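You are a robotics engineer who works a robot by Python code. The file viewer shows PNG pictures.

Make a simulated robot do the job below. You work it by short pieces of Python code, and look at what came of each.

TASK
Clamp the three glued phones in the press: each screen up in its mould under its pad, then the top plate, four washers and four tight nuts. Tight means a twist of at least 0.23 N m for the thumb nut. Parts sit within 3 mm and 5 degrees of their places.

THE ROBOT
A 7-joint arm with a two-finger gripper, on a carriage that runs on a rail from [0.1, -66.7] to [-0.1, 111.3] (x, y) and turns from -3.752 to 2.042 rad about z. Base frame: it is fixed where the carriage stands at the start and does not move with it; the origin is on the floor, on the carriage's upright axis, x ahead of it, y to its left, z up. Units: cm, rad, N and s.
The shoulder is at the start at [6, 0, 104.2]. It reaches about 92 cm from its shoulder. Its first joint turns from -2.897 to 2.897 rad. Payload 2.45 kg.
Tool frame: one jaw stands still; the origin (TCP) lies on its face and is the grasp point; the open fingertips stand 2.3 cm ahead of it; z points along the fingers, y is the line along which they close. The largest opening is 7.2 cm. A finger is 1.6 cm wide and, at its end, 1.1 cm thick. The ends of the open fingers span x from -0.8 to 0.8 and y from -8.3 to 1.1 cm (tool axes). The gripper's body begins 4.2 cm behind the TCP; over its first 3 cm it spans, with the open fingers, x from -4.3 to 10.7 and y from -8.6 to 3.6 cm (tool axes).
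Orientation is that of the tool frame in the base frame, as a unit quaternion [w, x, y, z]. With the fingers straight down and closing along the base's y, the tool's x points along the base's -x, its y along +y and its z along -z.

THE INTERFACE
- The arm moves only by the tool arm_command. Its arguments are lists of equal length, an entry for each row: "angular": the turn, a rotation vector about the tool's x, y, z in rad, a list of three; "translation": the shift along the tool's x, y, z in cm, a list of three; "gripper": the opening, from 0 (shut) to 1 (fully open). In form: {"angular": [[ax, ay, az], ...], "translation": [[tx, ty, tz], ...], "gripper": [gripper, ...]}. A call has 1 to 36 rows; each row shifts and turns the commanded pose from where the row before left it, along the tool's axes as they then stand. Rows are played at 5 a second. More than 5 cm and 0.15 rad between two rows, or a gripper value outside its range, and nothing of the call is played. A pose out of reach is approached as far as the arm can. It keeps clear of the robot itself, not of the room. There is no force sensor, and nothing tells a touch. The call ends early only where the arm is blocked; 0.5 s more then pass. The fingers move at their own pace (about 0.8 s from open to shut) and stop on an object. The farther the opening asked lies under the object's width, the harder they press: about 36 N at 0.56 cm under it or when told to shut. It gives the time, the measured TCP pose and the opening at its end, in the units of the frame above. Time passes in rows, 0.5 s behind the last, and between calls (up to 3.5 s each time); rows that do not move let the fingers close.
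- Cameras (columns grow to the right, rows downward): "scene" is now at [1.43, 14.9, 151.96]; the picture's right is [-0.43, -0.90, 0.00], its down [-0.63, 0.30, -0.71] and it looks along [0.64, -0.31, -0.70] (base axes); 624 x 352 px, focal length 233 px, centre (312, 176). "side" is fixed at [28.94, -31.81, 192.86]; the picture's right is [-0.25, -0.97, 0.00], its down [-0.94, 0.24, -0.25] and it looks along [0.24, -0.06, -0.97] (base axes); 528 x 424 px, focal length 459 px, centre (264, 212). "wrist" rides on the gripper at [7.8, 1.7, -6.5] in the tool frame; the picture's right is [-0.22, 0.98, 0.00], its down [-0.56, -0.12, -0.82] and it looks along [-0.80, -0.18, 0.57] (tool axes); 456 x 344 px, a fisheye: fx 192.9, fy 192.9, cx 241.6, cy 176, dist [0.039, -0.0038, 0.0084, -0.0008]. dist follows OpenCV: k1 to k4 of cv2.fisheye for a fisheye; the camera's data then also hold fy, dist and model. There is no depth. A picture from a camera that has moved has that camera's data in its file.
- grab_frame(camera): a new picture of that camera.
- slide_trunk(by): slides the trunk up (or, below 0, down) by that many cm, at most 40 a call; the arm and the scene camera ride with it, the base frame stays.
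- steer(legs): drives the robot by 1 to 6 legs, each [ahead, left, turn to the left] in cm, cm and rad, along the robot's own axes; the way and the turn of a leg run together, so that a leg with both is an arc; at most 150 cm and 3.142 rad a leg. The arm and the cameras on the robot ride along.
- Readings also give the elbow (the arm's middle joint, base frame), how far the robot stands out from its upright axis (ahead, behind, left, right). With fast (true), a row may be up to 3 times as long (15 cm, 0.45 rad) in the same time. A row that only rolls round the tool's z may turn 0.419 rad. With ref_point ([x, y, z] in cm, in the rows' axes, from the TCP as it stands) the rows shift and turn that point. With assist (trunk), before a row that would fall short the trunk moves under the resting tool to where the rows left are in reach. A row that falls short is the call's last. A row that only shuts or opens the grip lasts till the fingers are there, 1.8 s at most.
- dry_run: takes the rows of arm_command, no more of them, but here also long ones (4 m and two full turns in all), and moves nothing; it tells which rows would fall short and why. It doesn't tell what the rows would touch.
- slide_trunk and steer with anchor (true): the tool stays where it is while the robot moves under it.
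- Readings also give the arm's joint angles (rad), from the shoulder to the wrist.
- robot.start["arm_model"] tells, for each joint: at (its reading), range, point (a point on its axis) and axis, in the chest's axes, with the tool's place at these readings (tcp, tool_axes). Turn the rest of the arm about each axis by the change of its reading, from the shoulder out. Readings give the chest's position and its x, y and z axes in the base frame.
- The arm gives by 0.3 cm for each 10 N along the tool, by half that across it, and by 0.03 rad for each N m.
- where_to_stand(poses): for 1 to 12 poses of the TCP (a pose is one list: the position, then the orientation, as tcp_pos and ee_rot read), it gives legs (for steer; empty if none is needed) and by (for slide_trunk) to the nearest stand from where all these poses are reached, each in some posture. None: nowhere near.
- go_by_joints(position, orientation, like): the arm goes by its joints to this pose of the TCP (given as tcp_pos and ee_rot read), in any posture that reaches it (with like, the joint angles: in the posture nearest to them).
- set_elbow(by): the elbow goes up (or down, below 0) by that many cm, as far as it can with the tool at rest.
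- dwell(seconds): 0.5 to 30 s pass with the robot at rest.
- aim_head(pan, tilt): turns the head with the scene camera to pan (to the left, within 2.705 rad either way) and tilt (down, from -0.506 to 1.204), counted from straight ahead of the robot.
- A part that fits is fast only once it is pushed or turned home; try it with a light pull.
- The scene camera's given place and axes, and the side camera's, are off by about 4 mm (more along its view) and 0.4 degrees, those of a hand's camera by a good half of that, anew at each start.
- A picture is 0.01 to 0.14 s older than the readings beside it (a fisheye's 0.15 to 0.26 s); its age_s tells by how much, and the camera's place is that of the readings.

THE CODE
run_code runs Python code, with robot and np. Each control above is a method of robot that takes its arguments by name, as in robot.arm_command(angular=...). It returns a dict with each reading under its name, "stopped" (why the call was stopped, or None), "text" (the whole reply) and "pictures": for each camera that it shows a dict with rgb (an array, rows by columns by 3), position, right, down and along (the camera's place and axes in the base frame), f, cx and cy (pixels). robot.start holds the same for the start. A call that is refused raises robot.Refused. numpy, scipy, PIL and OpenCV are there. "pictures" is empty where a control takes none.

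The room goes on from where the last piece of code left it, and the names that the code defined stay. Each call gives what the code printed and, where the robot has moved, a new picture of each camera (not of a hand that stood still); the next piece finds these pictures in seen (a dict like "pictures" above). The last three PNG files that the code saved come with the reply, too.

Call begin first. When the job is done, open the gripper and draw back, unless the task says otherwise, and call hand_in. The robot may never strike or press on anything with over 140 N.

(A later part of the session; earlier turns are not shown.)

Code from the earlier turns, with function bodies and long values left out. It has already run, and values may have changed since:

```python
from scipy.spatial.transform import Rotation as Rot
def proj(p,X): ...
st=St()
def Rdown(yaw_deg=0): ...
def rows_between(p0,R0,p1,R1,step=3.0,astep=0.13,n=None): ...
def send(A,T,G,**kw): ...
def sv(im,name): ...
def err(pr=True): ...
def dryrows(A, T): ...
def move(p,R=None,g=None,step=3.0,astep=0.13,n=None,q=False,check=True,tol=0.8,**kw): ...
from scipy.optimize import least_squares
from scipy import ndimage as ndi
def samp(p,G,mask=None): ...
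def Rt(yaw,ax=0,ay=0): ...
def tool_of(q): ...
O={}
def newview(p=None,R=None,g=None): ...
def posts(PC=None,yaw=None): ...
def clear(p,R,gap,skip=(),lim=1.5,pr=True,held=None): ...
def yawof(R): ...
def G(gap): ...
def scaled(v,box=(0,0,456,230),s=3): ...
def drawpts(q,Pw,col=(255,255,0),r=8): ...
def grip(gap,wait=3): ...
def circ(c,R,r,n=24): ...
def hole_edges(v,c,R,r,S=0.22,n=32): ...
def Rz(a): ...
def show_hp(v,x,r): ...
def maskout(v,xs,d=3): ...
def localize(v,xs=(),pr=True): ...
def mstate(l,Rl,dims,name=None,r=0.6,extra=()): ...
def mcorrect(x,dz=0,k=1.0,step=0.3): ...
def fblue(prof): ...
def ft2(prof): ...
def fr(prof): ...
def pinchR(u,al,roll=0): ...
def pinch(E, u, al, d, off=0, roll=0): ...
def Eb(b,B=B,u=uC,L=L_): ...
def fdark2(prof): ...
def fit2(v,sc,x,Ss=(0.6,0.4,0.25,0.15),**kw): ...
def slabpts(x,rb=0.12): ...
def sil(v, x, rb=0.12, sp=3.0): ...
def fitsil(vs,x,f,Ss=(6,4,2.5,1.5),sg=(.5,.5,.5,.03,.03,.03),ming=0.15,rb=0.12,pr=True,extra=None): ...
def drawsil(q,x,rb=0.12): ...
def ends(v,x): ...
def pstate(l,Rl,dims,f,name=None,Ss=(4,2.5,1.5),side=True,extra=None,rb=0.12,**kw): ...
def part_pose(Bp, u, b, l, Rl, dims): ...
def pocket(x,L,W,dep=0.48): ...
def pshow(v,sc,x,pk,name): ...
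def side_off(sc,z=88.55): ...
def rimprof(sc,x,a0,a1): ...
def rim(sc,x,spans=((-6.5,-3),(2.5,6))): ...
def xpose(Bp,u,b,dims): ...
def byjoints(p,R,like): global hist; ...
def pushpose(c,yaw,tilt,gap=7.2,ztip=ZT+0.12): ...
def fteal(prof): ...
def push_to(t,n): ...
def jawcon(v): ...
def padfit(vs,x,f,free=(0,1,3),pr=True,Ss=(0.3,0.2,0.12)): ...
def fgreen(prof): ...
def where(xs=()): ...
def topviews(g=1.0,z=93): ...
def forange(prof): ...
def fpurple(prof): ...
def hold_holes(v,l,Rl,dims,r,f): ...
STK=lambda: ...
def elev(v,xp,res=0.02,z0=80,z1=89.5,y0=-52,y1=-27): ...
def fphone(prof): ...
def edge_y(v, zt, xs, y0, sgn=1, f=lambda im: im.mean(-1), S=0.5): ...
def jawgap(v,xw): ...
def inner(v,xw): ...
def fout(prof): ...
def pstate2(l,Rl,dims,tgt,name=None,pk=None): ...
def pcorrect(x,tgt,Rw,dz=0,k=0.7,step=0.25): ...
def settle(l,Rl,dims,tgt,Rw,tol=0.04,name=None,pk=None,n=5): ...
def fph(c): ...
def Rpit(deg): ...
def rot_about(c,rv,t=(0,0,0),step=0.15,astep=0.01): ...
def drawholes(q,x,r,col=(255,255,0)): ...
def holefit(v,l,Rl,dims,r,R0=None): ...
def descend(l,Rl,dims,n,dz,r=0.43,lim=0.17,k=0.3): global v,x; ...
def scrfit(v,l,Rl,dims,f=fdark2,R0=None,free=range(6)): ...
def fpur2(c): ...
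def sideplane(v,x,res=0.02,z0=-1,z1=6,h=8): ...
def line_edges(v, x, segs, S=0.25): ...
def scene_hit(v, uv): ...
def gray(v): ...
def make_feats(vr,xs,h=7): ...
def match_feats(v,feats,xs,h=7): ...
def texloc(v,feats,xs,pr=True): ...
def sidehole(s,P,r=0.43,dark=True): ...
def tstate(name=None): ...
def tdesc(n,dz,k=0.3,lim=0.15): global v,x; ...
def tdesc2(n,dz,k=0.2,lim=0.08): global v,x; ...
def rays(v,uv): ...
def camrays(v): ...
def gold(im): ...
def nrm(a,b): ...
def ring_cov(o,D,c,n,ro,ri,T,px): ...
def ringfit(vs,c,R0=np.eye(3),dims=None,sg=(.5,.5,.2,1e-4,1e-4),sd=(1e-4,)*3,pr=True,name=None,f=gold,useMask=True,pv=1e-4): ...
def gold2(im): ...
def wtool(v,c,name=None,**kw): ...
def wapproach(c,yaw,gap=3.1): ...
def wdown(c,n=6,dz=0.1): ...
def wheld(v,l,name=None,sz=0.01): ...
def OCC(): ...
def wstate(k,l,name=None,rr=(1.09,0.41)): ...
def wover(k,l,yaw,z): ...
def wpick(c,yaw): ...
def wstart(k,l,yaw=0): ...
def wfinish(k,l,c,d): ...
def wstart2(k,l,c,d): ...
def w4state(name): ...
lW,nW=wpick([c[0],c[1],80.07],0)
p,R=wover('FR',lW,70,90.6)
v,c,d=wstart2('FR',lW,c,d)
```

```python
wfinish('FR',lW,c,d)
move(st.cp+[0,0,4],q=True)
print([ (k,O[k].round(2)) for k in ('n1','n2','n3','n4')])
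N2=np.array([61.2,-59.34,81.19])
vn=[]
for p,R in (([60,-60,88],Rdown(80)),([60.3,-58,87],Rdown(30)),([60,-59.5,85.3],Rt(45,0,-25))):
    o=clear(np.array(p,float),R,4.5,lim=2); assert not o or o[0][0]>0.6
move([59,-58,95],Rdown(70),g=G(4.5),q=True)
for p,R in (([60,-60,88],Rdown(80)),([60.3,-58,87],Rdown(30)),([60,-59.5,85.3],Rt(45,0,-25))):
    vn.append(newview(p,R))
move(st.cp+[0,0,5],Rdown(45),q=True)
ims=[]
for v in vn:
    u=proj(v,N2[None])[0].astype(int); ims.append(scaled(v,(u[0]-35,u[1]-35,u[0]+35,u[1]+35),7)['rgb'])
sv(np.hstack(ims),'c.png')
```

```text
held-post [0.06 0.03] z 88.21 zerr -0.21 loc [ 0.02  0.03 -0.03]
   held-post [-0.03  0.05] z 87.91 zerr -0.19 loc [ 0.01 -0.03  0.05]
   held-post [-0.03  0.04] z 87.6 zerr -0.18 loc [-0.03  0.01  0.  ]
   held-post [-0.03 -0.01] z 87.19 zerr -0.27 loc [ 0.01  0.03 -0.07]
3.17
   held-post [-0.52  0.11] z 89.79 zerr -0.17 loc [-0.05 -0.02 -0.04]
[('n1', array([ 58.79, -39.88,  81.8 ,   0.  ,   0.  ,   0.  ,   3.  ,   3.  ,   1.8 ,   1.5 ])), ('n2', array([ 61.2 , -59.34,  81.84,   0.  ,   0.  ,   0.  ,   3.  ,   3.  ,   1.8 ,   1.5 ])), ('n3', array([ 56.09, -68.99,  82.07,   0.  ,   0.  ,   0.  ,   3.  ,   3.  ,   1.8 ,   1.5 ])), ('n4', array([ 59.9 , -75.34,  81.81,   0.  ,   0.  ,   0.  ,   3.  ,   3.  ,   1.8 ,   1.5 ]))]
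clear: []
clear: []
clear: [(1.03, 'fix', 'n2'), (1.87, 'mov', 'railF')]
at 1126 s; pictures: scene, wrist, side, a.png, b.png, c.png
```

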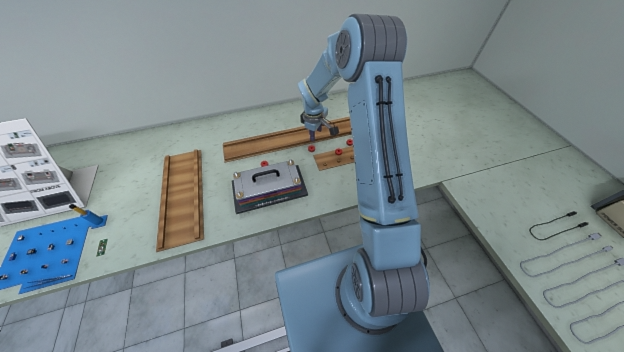

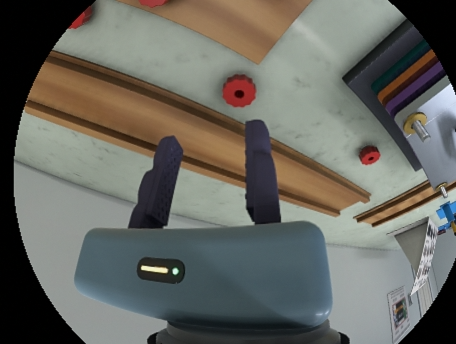

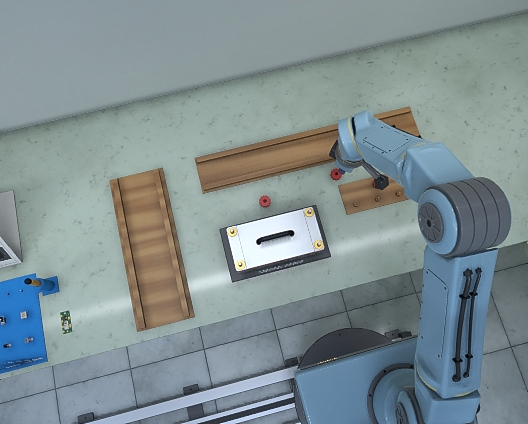

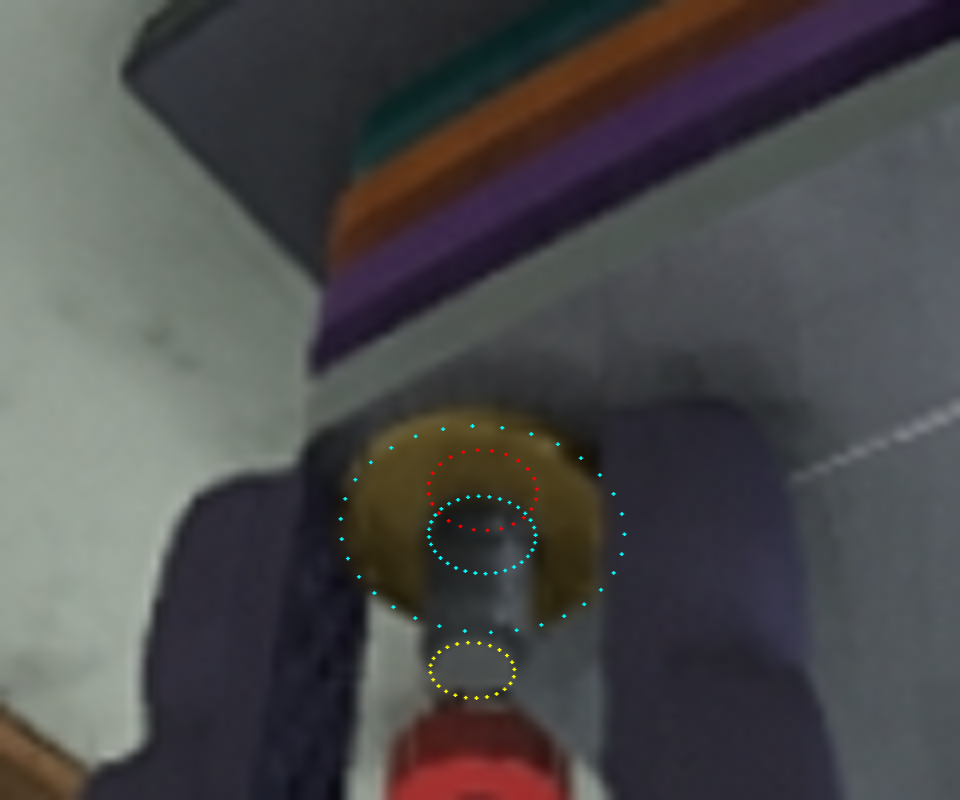

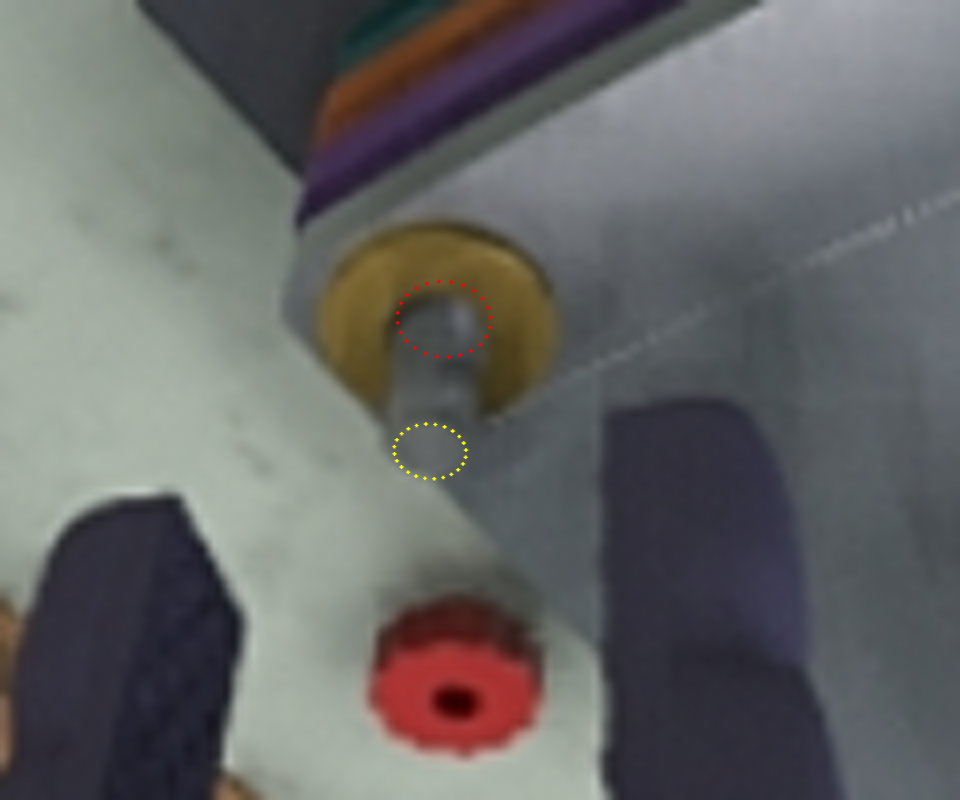

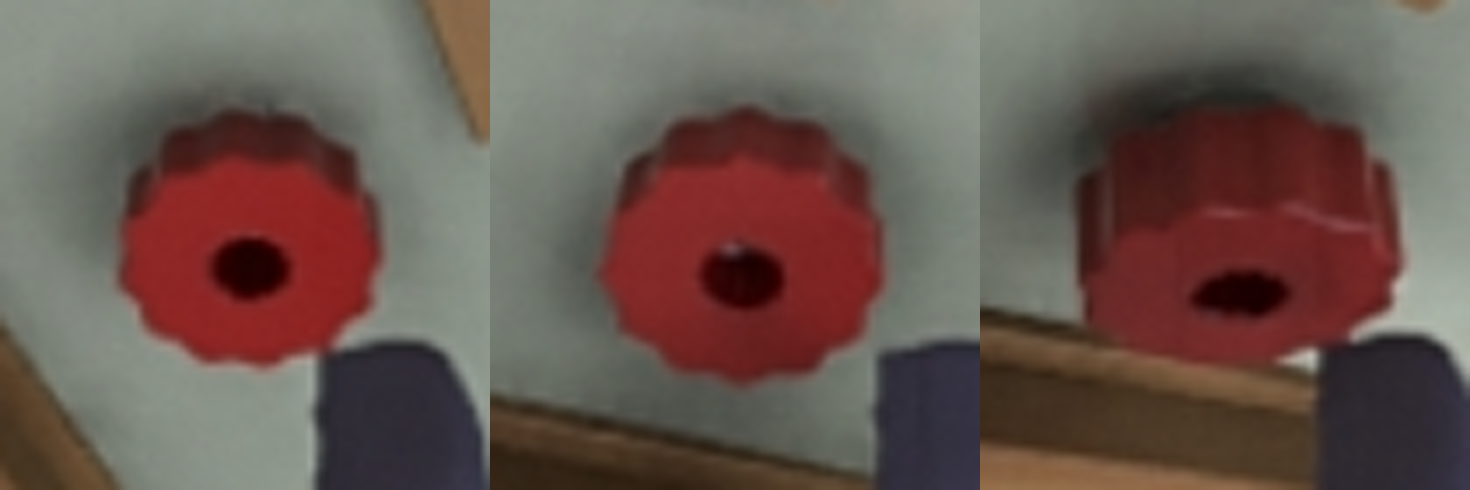

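```python
def red(im): im=im.astype(float); return np.clip((im[...,0]-im[...,1])/(im.mean(-1)+25),0,0.7)
def borefit(vs,c,sz=0.3,r=0.43,R=np.eye(3),pr=True):
    c=np.array(c,float); c0=c.copy()
    for v in vs[:1]:
        a=np.arange(-0.9,0.9001,0.03); A,B=np.meshgrid(a,a,indexing='ij'); im=samp(v,c+A[...,None]*R[:,0]+B[...,None]*R[:,1]).astype(float)[...,0]
        g=ndi.gaussian_filter(im,7); g[np.hypot(A,B)>0.7]=999; i=np.unravel_index(g.argmin(),g.shape); c=c+A[i]*R[:,0]+B[i]*R[:,1]
    for S in (0.25,0.15,0.1):
        E=[hole_edges(v,c,R,r,S) for v in vs]
        def res(z): return np.r_[np.concatenate([((proj(v,z[:3]+z[3]*(np.cos(e[:,:1])*R[:,0]+np.sin(e[:,:1])*R[:,1]))-e[:,1:3])*e[:,3:5]).sum(1)*e[:,5]/0.2 for v,e in zip(vs,E) if len(e)]),((z[:3]-c0)@R[:,2])/sz,(z[3]-0.43)/0.05]
        s=least_squares(res,np.r_[c,r],loss='soft_l1'); c=s.x[:3]; r=s.x[3]
    if pr: print('   bore',c.round(3),'r',round(r,3),'n',[len(e) for e in E],'med',np.median(abs(s.fun)).round(2))
    return c
def lobes(v,c,R=np.eye(3),pr=True):
    th=np.radians(np.arange(0,360,2.)); rr=np.arange(1.2,1.75,0.01); TH,RR=np.meshgrid(th,rr,indexing='ij')
    im,m=samp(v,c+(RR*np.cos(TH))[...,None]*R[:,0]+(RR*np.sin(TH))[...,None]*R[:,1],v['mask']); f=im[...,0].astype(float)-im[...,1]
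    g=-ndi.gaussian_filter1d(f,3,axis=1,order=1); j=g.argmax(1); ok=m.all(1)&(g.max(1)>0.5*np.median(g.max(1)))&(j>5)&(j<len(rr)-6); r=rr[j]
    A=np.c_[np.ones_like(th),np.cos(th),np.sin(th),np.cos(12*th),np.sin(12*th)][ok]; co=least_squares(lambda z:(A@z-r[ok])/0.02,[1.45,0,0,0,0],loss='soft_l1').x
    ph=np.degrees(np.arctan2(co[4],co[3]))/12
    if pr: print('   lobes r',co[0].round(3),'off',co[1:3].round(3),'amp',np.hypot(*co[3:]).round(3),'phase',ph.round(1),'n',ok.sum())
    return ph
cn=borefit(vn,[61.2,-59.34,81.7])
for v in vn: borefit([v],cn,1e-3); lobes(v,cn)
v=vn[2]; u=proj(v,cn[None])[0].astype(int); q=scaled(v,(u[0]-35,u[1]-45,u[0]+35,u[1]+25),10)
for z,col in ((0,(0,255,255)),(-1.2,(255,255,0))): q=drawpts(q,circ(cn+[0,0,z],np.eye(3),1.5,48),col,10)
q=drawpts(q,circ(np.r_[cn[:2],79.85],np.eye(3),0.8,48),(0,255,0),10); sv(q['rgb'],'a.png')
```

```text
   bore [ 61.18 -59.33  81.61] r 0.42 n [32, 28, 32] med 1.29
   bore [ 61.17 -59.39  81.61] r 0.419 n [32] med 0.51
   lobes r 1.413 off [-0.01 -0.08] amp 0.034 phase 13.9 n 153
   bore [ 61.2  -59.33  81.61] r 0.416 n [30] med 0.75
   lobes r 1.429 off [ 0.01 -0.  ] amp 0.037 phase 14.8 n 164
   bore [ 61.18 -59.28  81.61] r 0.423 n [32] med 0.72
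   lobes r 1.439 off [-0.07  0.01] amp 0.025 phase 13.7 n 116
at 1126 s; pictures: a.png
```

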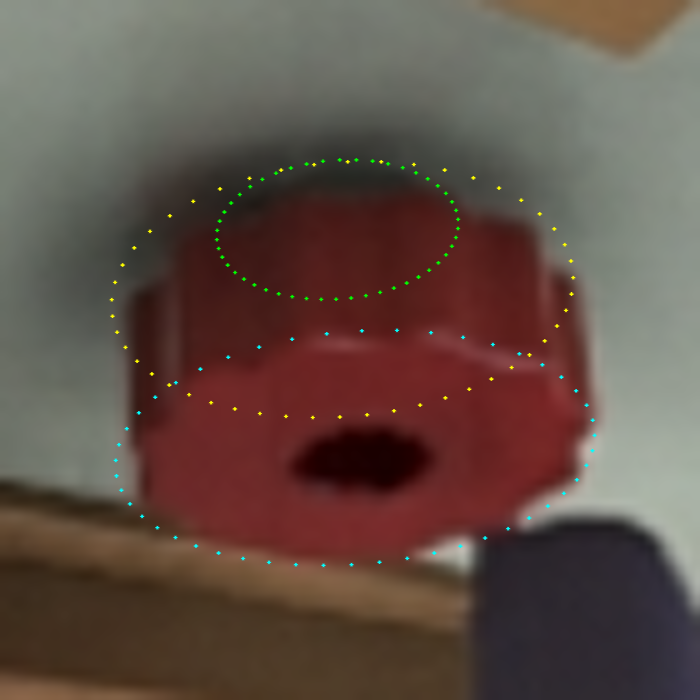

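```python
def npick(k,c,yaw0):
    c=np.array(c,float); R=Rdown(yaw0)
    move(np.r_[st.cp[:2],max(st.cp[2],94)],q=True); move(np.r_[c[:2],94]+R[:,1]*1.9,R,g=G(4.0),q=True)
    v=newview(c+[0,0,4.5]+R[:,1]*1.9,R); c=borefit([v],c,1e-3); ph=lobes(v,c)
    yaw=yaw0+((ph+15-90-yaw0+15)%30-15); R=Rdown(yaw); p=c+[0,0,1.5]+R[:,1]*1.85; print('yaw',yaw)
    o=clear(p,R,4.0,skip=[k],lim=1.5); assert not o or o[0][0]>0.3
    move(p+[0,0,1.5],R,step=1.5,q=True); v=newview(); c=borefit([v],c,1e-3); pp,RR=tool_of(v); l=RR.T@(c-pp); print(l)
    move(st.cp+R@[l[0],l[1]+1.8,l[2]-1.45],step=0.5,q=True); v=newview(); c=borefit([v],c,1e-3); pp,RR=tool_of(v); l=RR.T@(c-pp); print(l)
    move(st.cp+R@[l[0]*0.7,l[1]+1.5,0],step=0.5,q=True); v=newview(); c=borefit([v],c,1e-3); pp,RR=tool_of(v); l=RR.T@(c-pp); print(l)
    print(grip(3.3,2),grip(2.3,4))
    move(st.cp+[0,0,3],step=0.6,q=True); return nheld(np.array([l[0],-1.4,l[2]]),'a.png')
def nheld(l,name=None,v=None,sz=1e-3):
    v=newview() if v is None else v; p,R=tool_of(v); Rn=R@np.diag([1.,-1,-1]); c=borefit([v],p+R@l,sz,R=Rn); l=R.T@(c-p); ph=lobes(v,c,Rn); print('   held',l.round(3),'gap',v['gap'])
    if name:
        q=scaled(v,(170,80,290,180),7); q=drawpts(q,circ(c,Rn,0.43,32),(0,255,255),10); q=drawpts(q,circ(c,Rn,1.5,48),(0,255,255),10); sv(q['rgb'],name)
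    return l
lN=npick('n2',[61.19,-59.33,81.6],60)
```

```text
   bore [ 61.28 -59.28  81.6 ] r 0.426 n [32] med 0.54
   lobes r 1.431 off [-0.02 -0.02] amp 0.041 phase 14.6 n 164
yaw 59.62124889503711
clear: [(0.5, 'mov', 'rackbase'), (0.69, 'fix', 'board'), (0.8, 'fix', 'table'), (0.8, 'mov', 'table'), (0.85, 'mov', 'railF')]
   bore [ 61.26 -59.28  81.6 ] r 0.431 n [32] med 0.32
[ 0.04 -1.71  2.7 ]
   bore [ 61.27 -59.3   81.6 ] r 0.428 n [32] med 0.27
[ 0.06 -1.72  1.5 ]
   bore [ 61.23 -59.26  81.6 ] r 0.442 n [32] med 0.6
[-0.1  -1.62  1.57]
3.28 2.84
   bore [ 61.14 -59.11  84.45] r 0.427 n [32] med 0.64
   lobes r 1.451 off [ 0.06 -0.01] amp 0.048 phase 13.6 n 50
   held [-0.09 -1.41  1.57] gap 2.84
at 1137 s; pictures: scene, wrist, side, a.png
```

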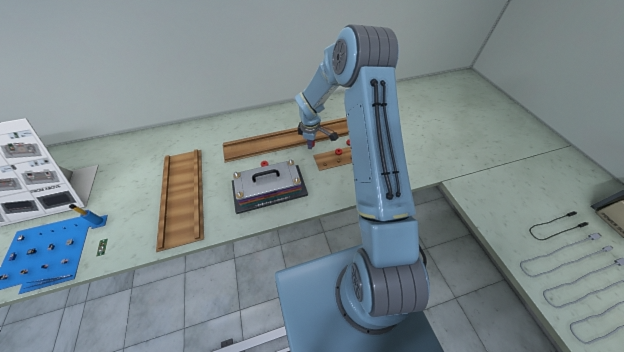

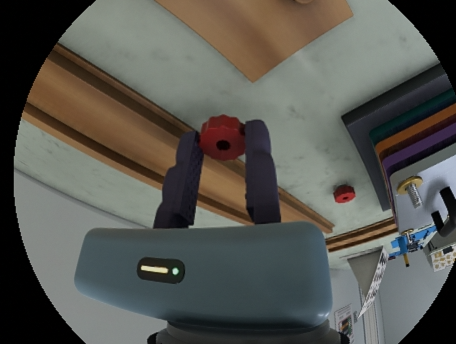

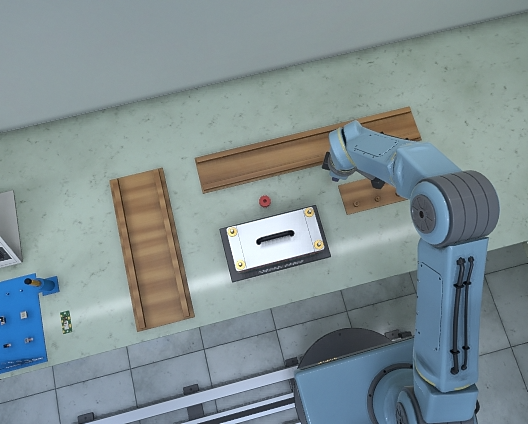

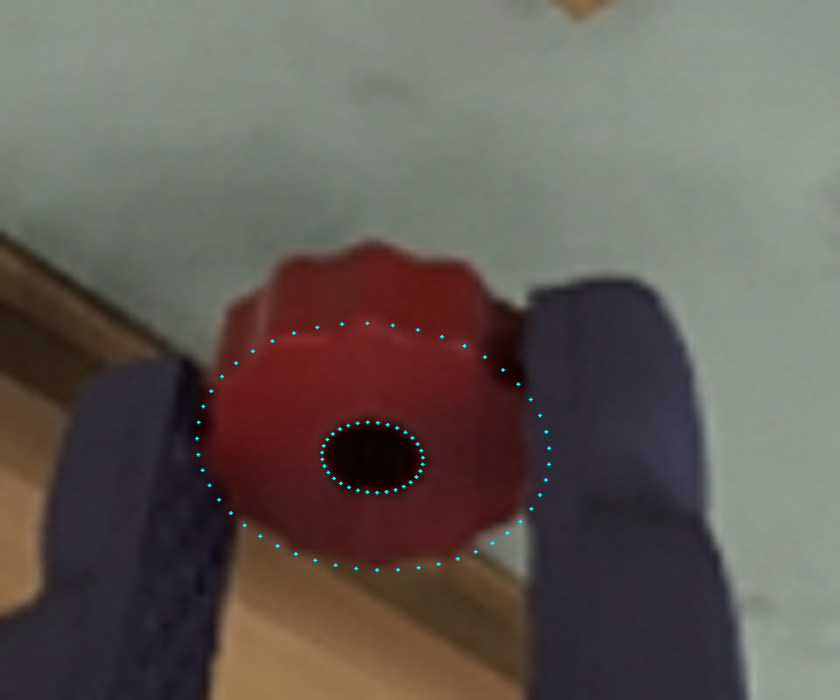

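```python
def npose(c,l,yaw): R=Rdown(yaw); return np.array(c,float)-R@l,R
def arc_rows(c0,c1,l,y0,y1,astep=0.14):
    n=int(np.ceil(abs(np.radians(y1-y0))/astep)); A=[];T=[]; p,R=st.cp,st.cR
    for i in range(1,n+1):
        p2,R2=npose(np.array(c0)+(np.array(c1)-c0)*i/n,l,y0+(y1-y0)*i/n); a,t=rows_between(p,R,p2,R2,n=1); A+=a;T+=t; p,R=p2,R2
    return A,T,p,R
def arc(c1,l,y1,g=None,astep=0.14):
    c0=st.cp+st.cR@l; y0=st.yaw; assert abs((yawof(st.cR)-y0+180)%360-180)<0.5
    A,T,p,R=arc_rows(c0,c1,l,y0,y1,astep); g=st.grip if g is None else g
    t=dryrows(A[:36],T[:36])
    if not t.startswith('every row is in reach'): raise RuntimeError('dry: '+t)
    r=send(A,T,[g]*len(A))
    if r['stopped']: print(r['text']); st.cp=st.p.copy(); st.cR=st.R.copy(); raise RuntimeError('stopped')
    st.cp,st.cR,st.yaw=p,R,y1; e,a=err(False)
    if 'short' in r['text'] or np.linalg.norm(e)>0.8 or np.linalg.norm(a)>0.06: print(r['text']); err(); raise RuntimeError('tracking')
    return r
J=lambda:np.round(st.r['joint angles'],2).tolist()
move(np.r_[st.cp[:2],96],q=True)
cF=np.r_[posts()['FR'],93.0]
p,R=npose(cF,lN,60); move(p,R,q=True); st.yaw=60
for y in (100,140,100,40,-20,-80,-140,-170,-110,-50,10,70,130):
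    arc(cF,lN,y); v=newview()
    try: v=localize(v,OCC(),pr=False); s='loc'
    except Exception: s='raw'
    p,R=tool_of(v); print(y,s,(p+R@lN-cF).round(2),'read',(st.p+st.R@lN-cF).round(2),'dyaw',round((yawof(R)-y+180)%360-180,2),J())
```

```text
100 loc [ 0.17  0.02 -0.19] read [ 0.1   0.06 -0.28] dyaw -0.47 [0.18, 0.58, 0.46, 2.0, -0.61, 0.76, -1.37]
140 loc [ 0.22 -0.   -0.14] read [ 0.33 -0.09 -0.08] dyaw -0.25 [0.31, 0.63, 0.62, 1.99, -0.77, 0.82, -1.98]
100 loc [ 0.2   0.03 -0.29] read [ 0.25  0.04 -0.26] dyaw -0.24 [0.18, 0.58, 0.46, 2.0, -0.61, 0.75, -1.38]
40 loc [ 0.22  0.11 -0.15] read [ 0.27  0.21 -0.14] dyaw -0.0 [-0.04, 0.56, 0.2, 1.98, -0.36, 0.72, -0.52]
-20 raw [ 0.26  0.06 -0.16] read [ 0.3   0.14 -0.13] dyaw -0.05 [-0.24, 0.57, -0.06, 1.92, -0.14, 0.75, 0.32]
-80 loc [ 0.21 -0.06 -0.21] read [ 0.37  0.05 -0.31] dyaw 0.0 [-0.42, 0.61, -0.35, 1.9, 0.11, 0.8, 1.09]
-140 loc [ 0.1  -0.06 -0.28] read [ 0.21 -0.06 -0.27] dyaw 0.06 [-0.61, 0.67, -0.65, 1.93, 0.36, 0.87, 1.84]
-170 loc [ 0.17 -0.01 -0.26] read [ 0.25  0.   -0.29] dyaw -0.1 [-0.71, 0.72, -0.81, 1.95, 0.47, 0.93, 2.23]
-110 loc [ 0.18 -0.06 -0.22] read [ 0.36 -0.13 -0.33] dyaw -0.11 [-0.52, 0.64, -0.51, 1.91, 0.24, 0.83, 1.46]
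-50 raw [ 0.34 -0.18 -0.3 ] read [ 0.45 -0.15 -0.28] dyaw -0.29 [-0.34, 0.59, -0.22, 1.91, -0.0, 0.77, 0.7]
10 loc [ 0.31 -0.15 -0.2 ] read [ 0.32 -0.07 -0.21] dyaw -0.29 [-0.15, 0.56, 0.06, 1.95, -0.25, 0.74, -0.09]
70 loc [ 0.38 -0.14 -0.22] read [ 0.32 -0.22 -0.26] dyaw -0.25 [0.08, 0.56, 0.34, 1.99, -0.49, 0.74, -0.93]
130 loc [ 0.22 -0.05 -0.16] read [ 0.3  -0.01 -0.24] dyaw -0.17 [0.29, 0.62, 0.59, 1.99, -0.73, 0.8, -1.83]
at 1169 s; pictures: scene, wrist, side
```

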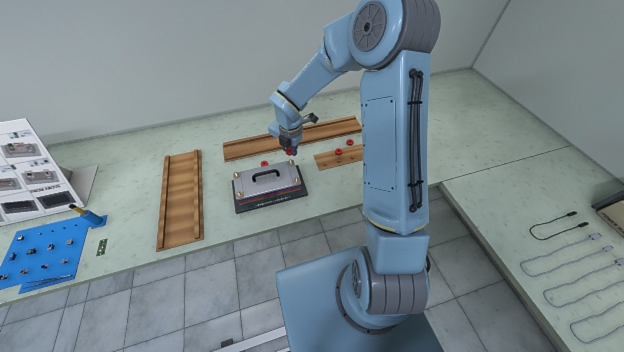

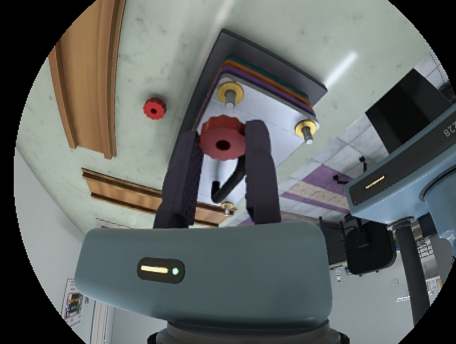

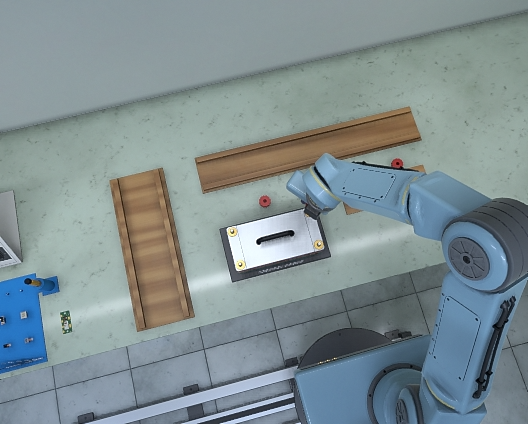

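```python
def nstate(k,l,name=None,pr=True):
    v=newview(); s='raw'
    try: v=localize(v,OCC(),pr=False); s='loc'
    except Exception: pass
    p,R=tool_of(v); c=p+R@l; d=c[:2]-posts()[k]; cc=st.cp+st.cR@l
    if pr: print('  ',s,'nut-post',d.round(3),'top z',c[2].round(2),'act-cmd',(c-cc).round(2),'dyaw',round((yawof(R)-st.yaw+180)%360-180,2),'tilt',Rot.from_matrix(R@st.cR.T).as_rotvec()[:2].round(3),'gap',v['gap'])
    if name:
        q=scaled(v,(170,60,290,180),7); q=drawpts(q,circ(c,R,0.43,32),(0,255,255),10)
        q=drawpts(q,circ(np.r_[posts()[k],88.5],np.eye(3),0.3),(255,255,0),10); q=drawpts(q,circ(np.r_[posts()[k],86.9],np.eye(3),1.09,36),(0,255,0),10); sv(q['rgb'],name)
    return v,c,d
arc(st.cp+st.cR@lN,lN,150); print(J())
v,c,d=nstate('FR',lN,'a.png')
move(st.cp+np.r_[-d*0.9,-(c[2]-90.6)],step=0.6,q=True); v,c,d=nstate('FR',lN)
for i in range(4):
    if np.linalg.norm(d)<0.055: break
    move(st.cp+np.r_[-d*0.6,0],q=True); v,c,d=nstate('FR',lN)
v,c,d=nstate('FR',lN,'b.png')
```

```text
[0.34, 0.64, 0.66, 1.98, -0.81, 0.84, -2.14]
   loc nut-post [ 0.24 -0.06] top z 92.79 act-cmd [ 0.24 -0.06 -0.21] dyaw -0.1 tilt [0. 0.] gap 2.84
   loc nut-post [0.01 0.09] top z 90.68 act-cmd [ 0.22  0.04 -0.13] dyaw -0.18 tilt [0. 0.] gap 2.84
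   loc nut-post [-0.04  0.02] top z 90.66 act-cmd [ 0.19  0.02 -0.15] dyaw -0.18 tilt [0. 0.] gap 2.84
   loc nut-post [-0.02  0.  ] top z 90.69 act-cmd [ 0.2   0.   -0.12] dyaw -0.2 tilt [0. 0.] gap 2.84
at 1174 s; pictures: scene, wrist, side, a.png, b.png
```

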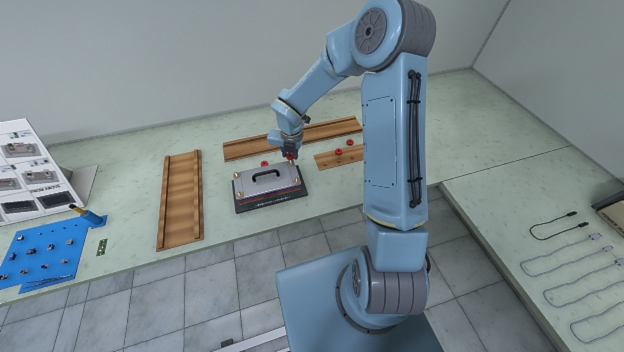

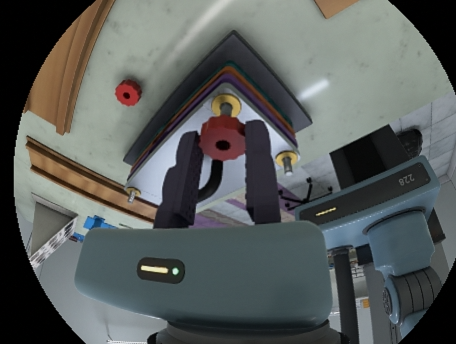

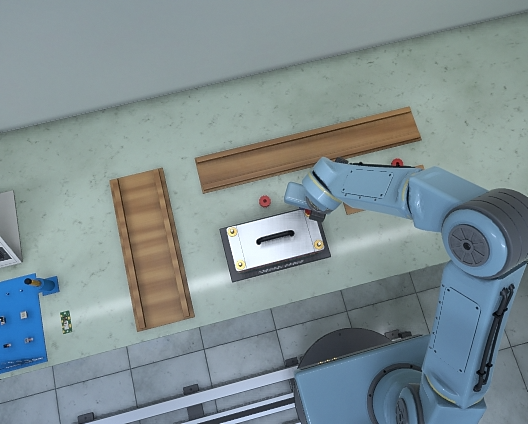

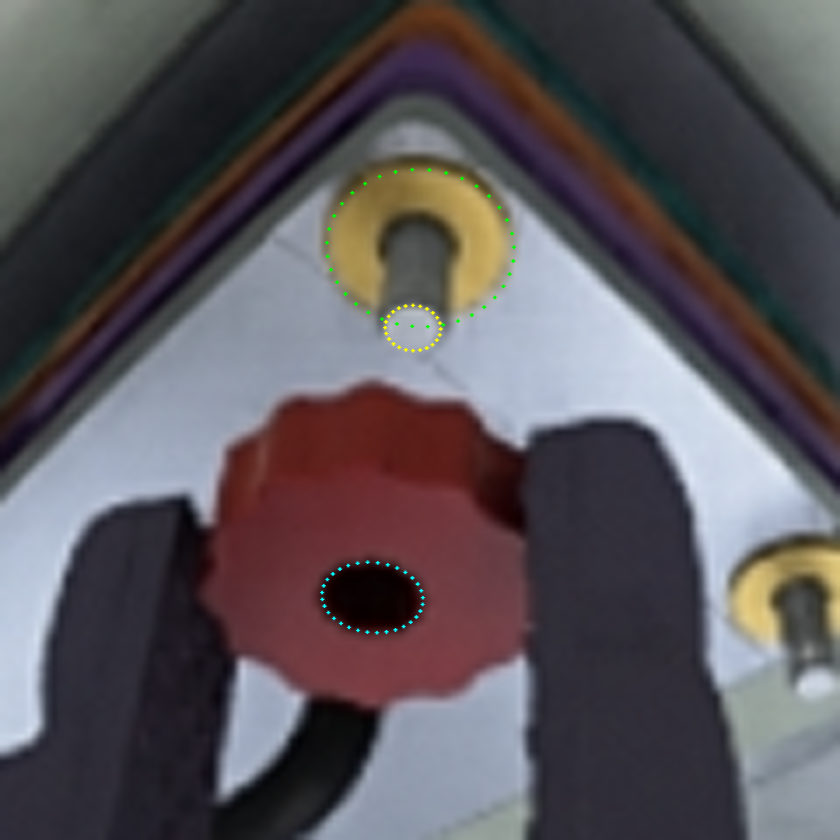

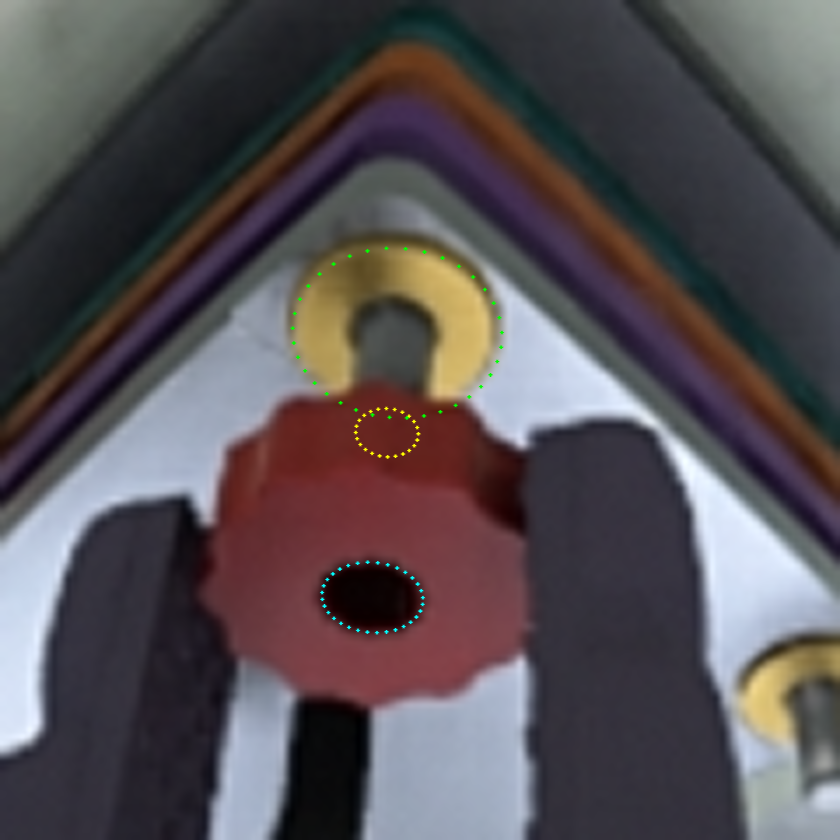

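```python
def nlower(k,l,c,d,n=12,dz=0.12,lim=0.17):
    z0=c[2]-(st.cp+st.cR@l)[2]
    for i in range(n):
        move(st.cp+np.r_[-d*0.3,-dz],q=True); v,c,d=nstate(k,l,'a.png')
        if c[2]-(st.cp+st.cR@l)[2]-z0>lim: print('contact'); break
    return v,c,d
move(st.cp+[0,0,-0.2],q=True); v,c,d=nstate('FR',lN)
v,c,d=nlower('FR',lN,c,d); nheld(lN,v=v)
```

```text
loc nut-post [ 0.05 -0.  ] top z 90.44 act-cmd [ 0.27  0.   -0.18] dyaw -0.17 tilt [0. 0.] gap 2.84
   loc nut-post [ 0.06 -0.02] top z 90.35 act-cmd [ 0.3  -0.02 -0.14] dyaw -0.19 tilt [0. 0.] gap 2.84
   loc nut-post [-0.02  0.01] top z 90.17 act-cmd [ 0.23  0.   -0.2 ] dyaw -0.2 tilt [-0.  0.] gap 2.84
   loc nut-post [-0.05  0.01] top z 90.03 act-cmd [ 0.2   0.01 -0.22] dyaw -0.21 tilt [0. 0.] gap 2.84
   loc nut-post [0.03 0.01] top z 89.93 act-cmd [ 0.27  0.01 -0.21] dyaw -0.14 tilt [0.   0.01] gap 2.84
   loc nut-post [0.01 0.  ] top z 89.82 act-cmd [ 0.25  0.01 -0.19] dyaw -0.18 tilt [0. 0.] gap 2.84
   loc nut-post [0. 0.] top z 89.71 act-cmd [ 0.25  0.01 -0.19] dyaw -0.2 tilt [0. 0.] gap 2.84
   loc nut-post [-0.02 -0.05] top z 89.64 act-cmd [ 0.23 -0.04 -0.13] dyaw -0.21 tilt [0. 0.] gap 2.84
   loc nut-post [-0.02 -0.02] top z 89.39 act-cmd [ 0.22 -0.03 -0.26] dyaw -0.15 tilt [0. 0.] gap 2.84
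   loc nut-post [-0.03 -0.03] top z 89.3 act-cmd [ 0.21 -0.04 -0.24] dyaw -0.16 tilt [0. 0.] gap 2.84
   loc nut-post [-0.03 -0.  ] top z 89.18 act-cmd [ 0.2  -0.03 -0.23] dyaw -0.15 tilt [-0.  0.] gap 2.84
   loc nut-post [-0.03 -0.02] top z 89.09 act-cmd [ 0.19 -0.05 -0.2 ] dyaw -0.17 tilt [-0.  0.] gap 2.84
   loc nut-post [0.   0.04] top z 89.03 act-cmd [ 0.21  0.01 -0.15] dyaw -0.23 tilt [-0.  0.] gap 2.84
   bore [ 51.98 -48.97  89.03] r 0.442 n [30] med 0.46
   lobes r 1.477 off [ 0.09 -0.01] amp 0.035 phase -14.8 n 43
   held [-0.08 -1.43  1.57] gap 2.84
at 1187 s; pictures: scene, wrist, side, a.png
```

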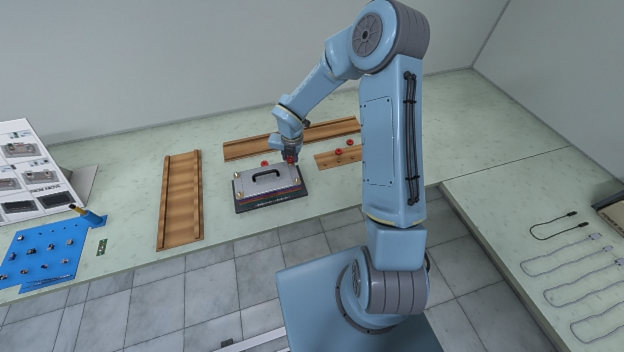

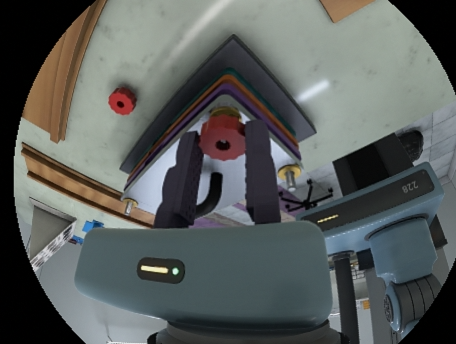

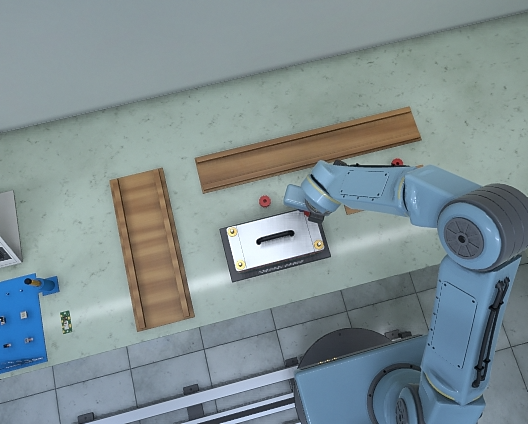

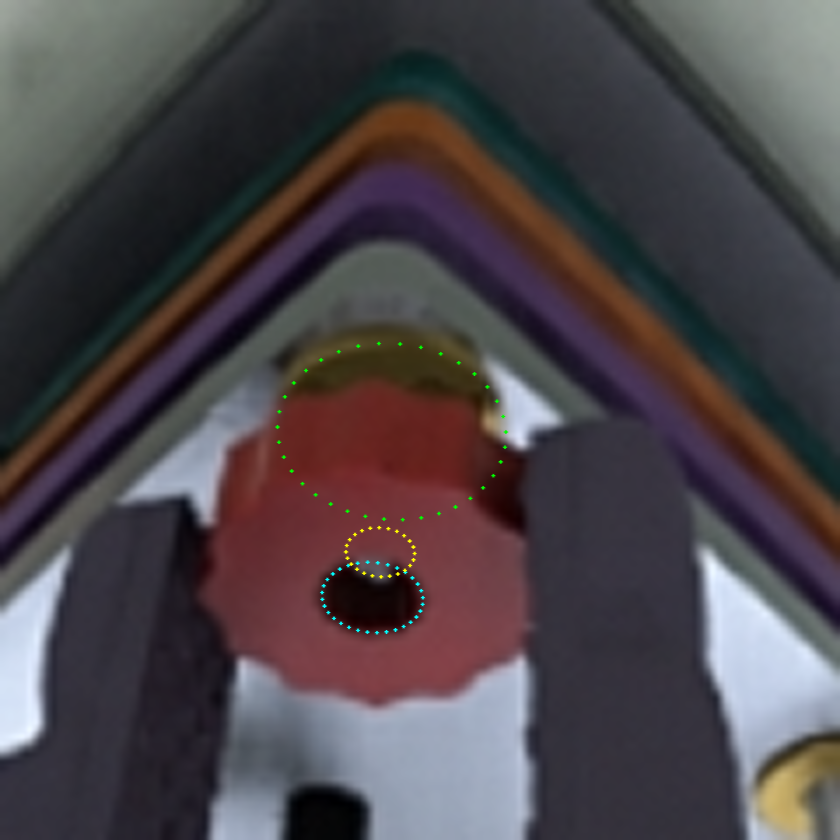

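```python
for i in range(6):
    move(st.cp+np.r_[0,0,-0.08],q=True); v,c,d=nstate('FR',lN,'a.png')
    if c[2]-(st.cp+st.cR@lN)[2]>0.0: print('contact'); break
nheld(lN,v=v)
```

```text
loc nut-post [-0.03  0.04] top z 88.9 act-cmd [ 0.18  0.   -0.19] dyaw -0.18 tilt [0.   0.01] gap 2.84
   loc nut-post [-0.03  0.03] top z 88.89 act-cmd [ 0.18 -0.   -0.12] dyaw -0.15 tilt [0.   0.01] gap 2.84
   loc nut-post [-0.04  0.05] top z 88.87 act-cmd [ 0.18  0.01 -0.06] dyaw -0.12 tilt [0.   0.01] gap 2.84
   loc nut-post [-0.04  0.05] top z 88.88 act-cmd [0.17 0.01 0.03] dyaw -0.13 tilt [0.   0.01] gap 2.84
contact
   bore [ 51.95 -48.99  88.88] r 0.447 n [31] med 0.59
   lobes r 1.491 off [ 0.1 -0. ] amp 0.039 phase -14.0 n 43
   held [-0.07 -1.42  1.57] gap 2.84
at 1190 s; pictures: scene, wrist, side, a.png
```

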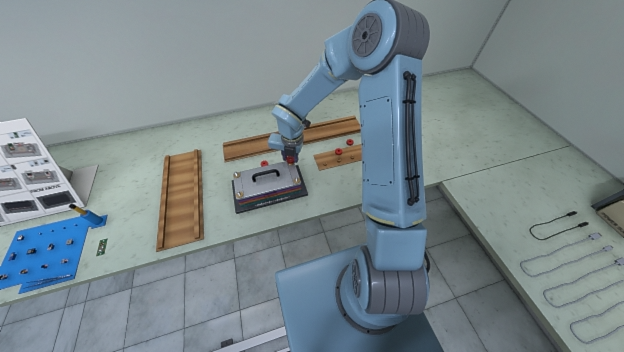

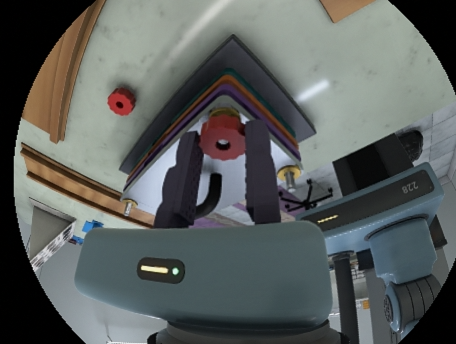

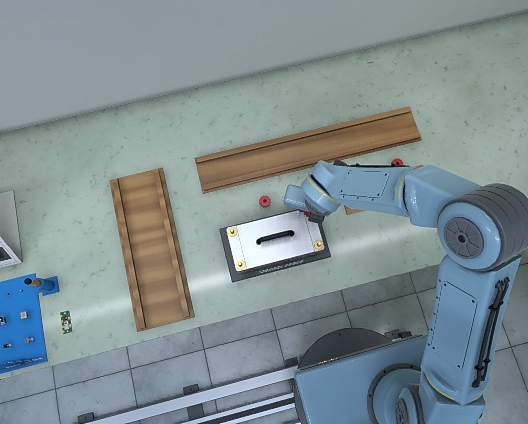

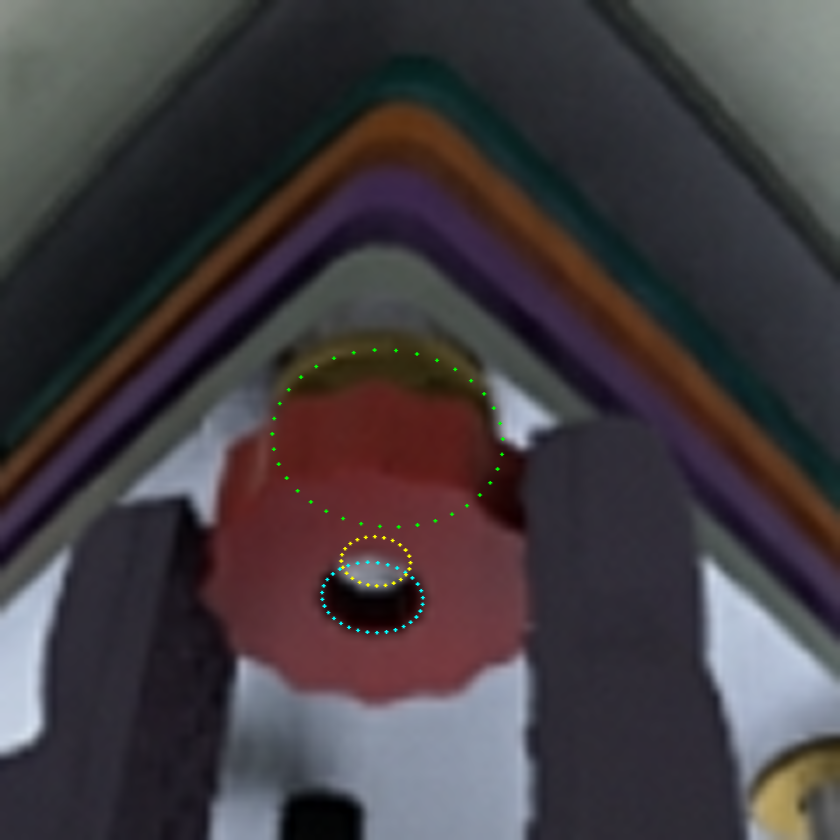

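```python
PITCH=0.125
def nturn(k,l,dy,g=None,feed=True,name=None,astep=0.1):
    c=st.cp+st.cR@l; arc(c+[0,0,PITCH*dy/360*feed],l,st.yaw+dy,g,astep); print('yaw',round(st.yaw,1),end=''); return nstate(k,l,name)
move(st.cp+[0,0,0.05],q=True)
for i in range(6):
    v,c,d=nturn('FR',lN,-30,name='a.png')
    if (yawof(tool_of(v)[1])-st.yaw+180)%360-180>0.6: break
nheld(lN,v=v)
```

```text
yaw 120   loc nut-post [-0.03  0.09] top z 88.83 act-cmd [ 0.18  0.06 -0.06] dyaw -0.16 tilt [0.   0.01] gap 2.84
yaw 90   loc nut-post [0.02 0.07] top z 88.83 act-cmd [ 0.23  0.03 -0.05] dyaw -0.06 tilt [0.01 0.01] gap 2.84
yaw 60   loc nut-post [0.06 0.05] top z 88.81 act-cmd [ 0.27  0.02 -0.06] dyaw -0.21 tilt [0.   0.01] gap 2.84
yaw 30   loc nut-post [0.07 0.02] top z 88.84 act-cmd [ 0.28 -0.01 -0.02] dyaw -0.32 tilt [0.01 0.  ] gap 2.84
yaw 0   raw nut-post [ 0.01 -0.09] top z 88.79 act-cmd [ 0.22 -0.13 -0.06] dyaw -0.06 tilt [ 0.   -0.01] gap 2.84
yaw -30   raw nut-post [ 0.1  -0.02] top z 88.87 act-cmd [ 0.31 -0.05  0.02] dyaw -0.17 tilt [0. 0.] gap 2.84
   bore [ 52.03 -49.01  88.87] r 0.406 n [32] med 0.86
   lobes r 1.455 off [ 0.03 -0.01] amp 0.027 phase 13.7 n 46
   held [-0.03 -1.4   1.57] gap 2.84
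at 1203 s; pictures: scene, wrist, side, a.png
```

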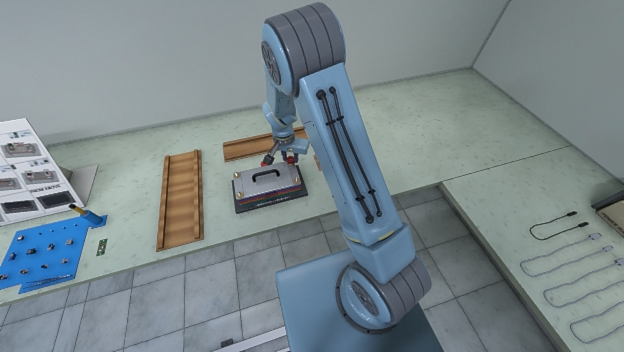

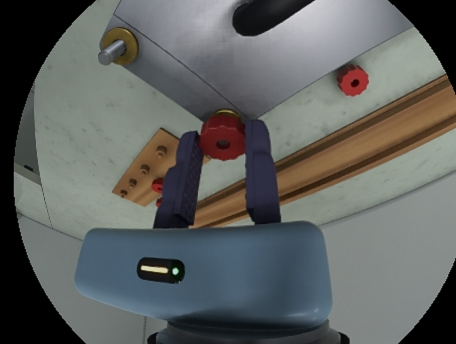

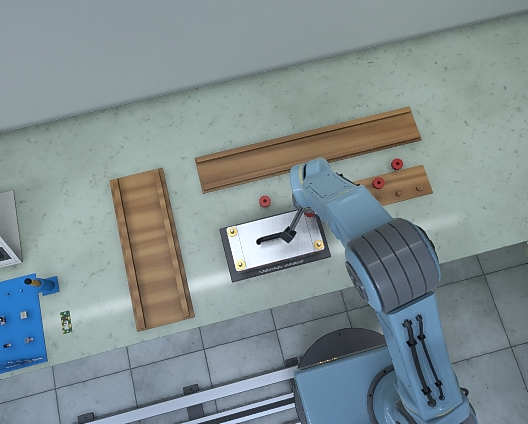

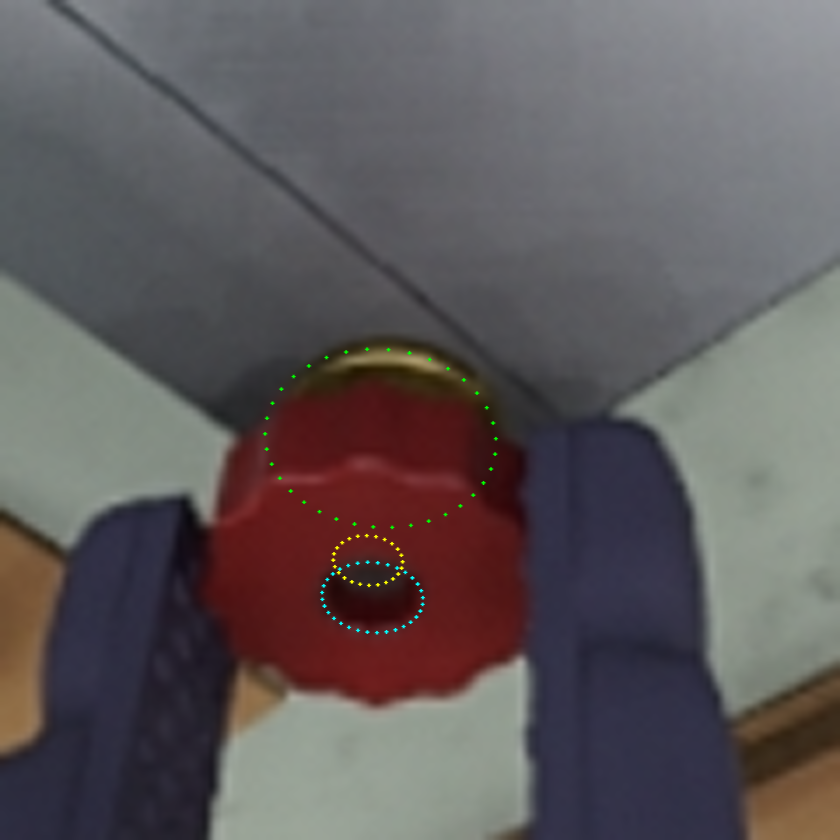

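```python
for i in range(5):
    v,c,d=nturn('FR',lN,-30,name='a.png')
    if (yawof(tool_of(v)[1])-st.yaw+180)%360-180>0.6: break
print(J())
move(st.cp+[0,0,0.2],q=True); nstate('FR',lN)
move(st.cp+[0,0,0.15],q=True); v,c,d=nstate('FR',lN,'b.png'); nheld(lN,v=v)
move(st.cp+[0,0,-0.2],q=True); v,c,d=nstate('FR',lN)
```

```text
yaw -60   raw nut-post [ 0.11 -0.05] top z 88.74 act-cmd [ 0.32 -0.08 -0.09] dyaw -0.4 tilt [ 0. -0.] gap 2.84
yaw -90   loc nut-post [-0.01 -0.03] top z 88.82 act-cmd [ 0.2  -0.06 -0.  ] dyaw -0.37 tilt [ 0. -0.] gap 2.84
yaw -120   loc nut-post [-0.02 -0.03] top z 88.83 act-cmd [ 0.19 -0.06  0.02] dyaw -0.37 tilt [0.01 0.  ] gap 2.84
yaw -150   loc nut-post [-0.07 -0.03] top z 88.72 act-cmd [ 0.15 -0.06 -0.08] dyaw -0.6 tilt [0. 0.] gap 2.85
yaw -180   loc nut-post [-0.05  0.05] top z 88.77 act-cmd [ 0.16  0.02 -0.02] dyaw -0.24 tilt [ 0. -0.] gap 2.86
[-0.75, 0.83, -0.87, 1.99, 0.69, 0.92, 2.24]
   loc nut-post [-0.03  0.04] top z 88.78 act-cmd [ 0.18  0.   -0.21] dyaw -0.2 tilt [ 0. -0.] gap 2.82
   loc nut-post [-0.03  0.03] top z 88.79 act-cmd [ 0.18 -0.   -0.35] dyaw -0.16 tilt [0. 0.] gap 2.82
   bore [ 51.96 -48.99  88.79] r 0.442 n [31] med 0.89
   lobes r 1.58 off [ 0.19 -0.07] amp 0.046 phase 14.3 n 38
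   held [-0.06 -1.42  1.57] gap 2.82
   loc nut-post [-0.05  0.04] top z 88.75 act-cmd [ 0.16  0.01 -0.19] dyaw -0.12 tilt [0. 0.] gap 2.82
at 1216 s; pictures: scene, wrist, side, a.png, b.png
```

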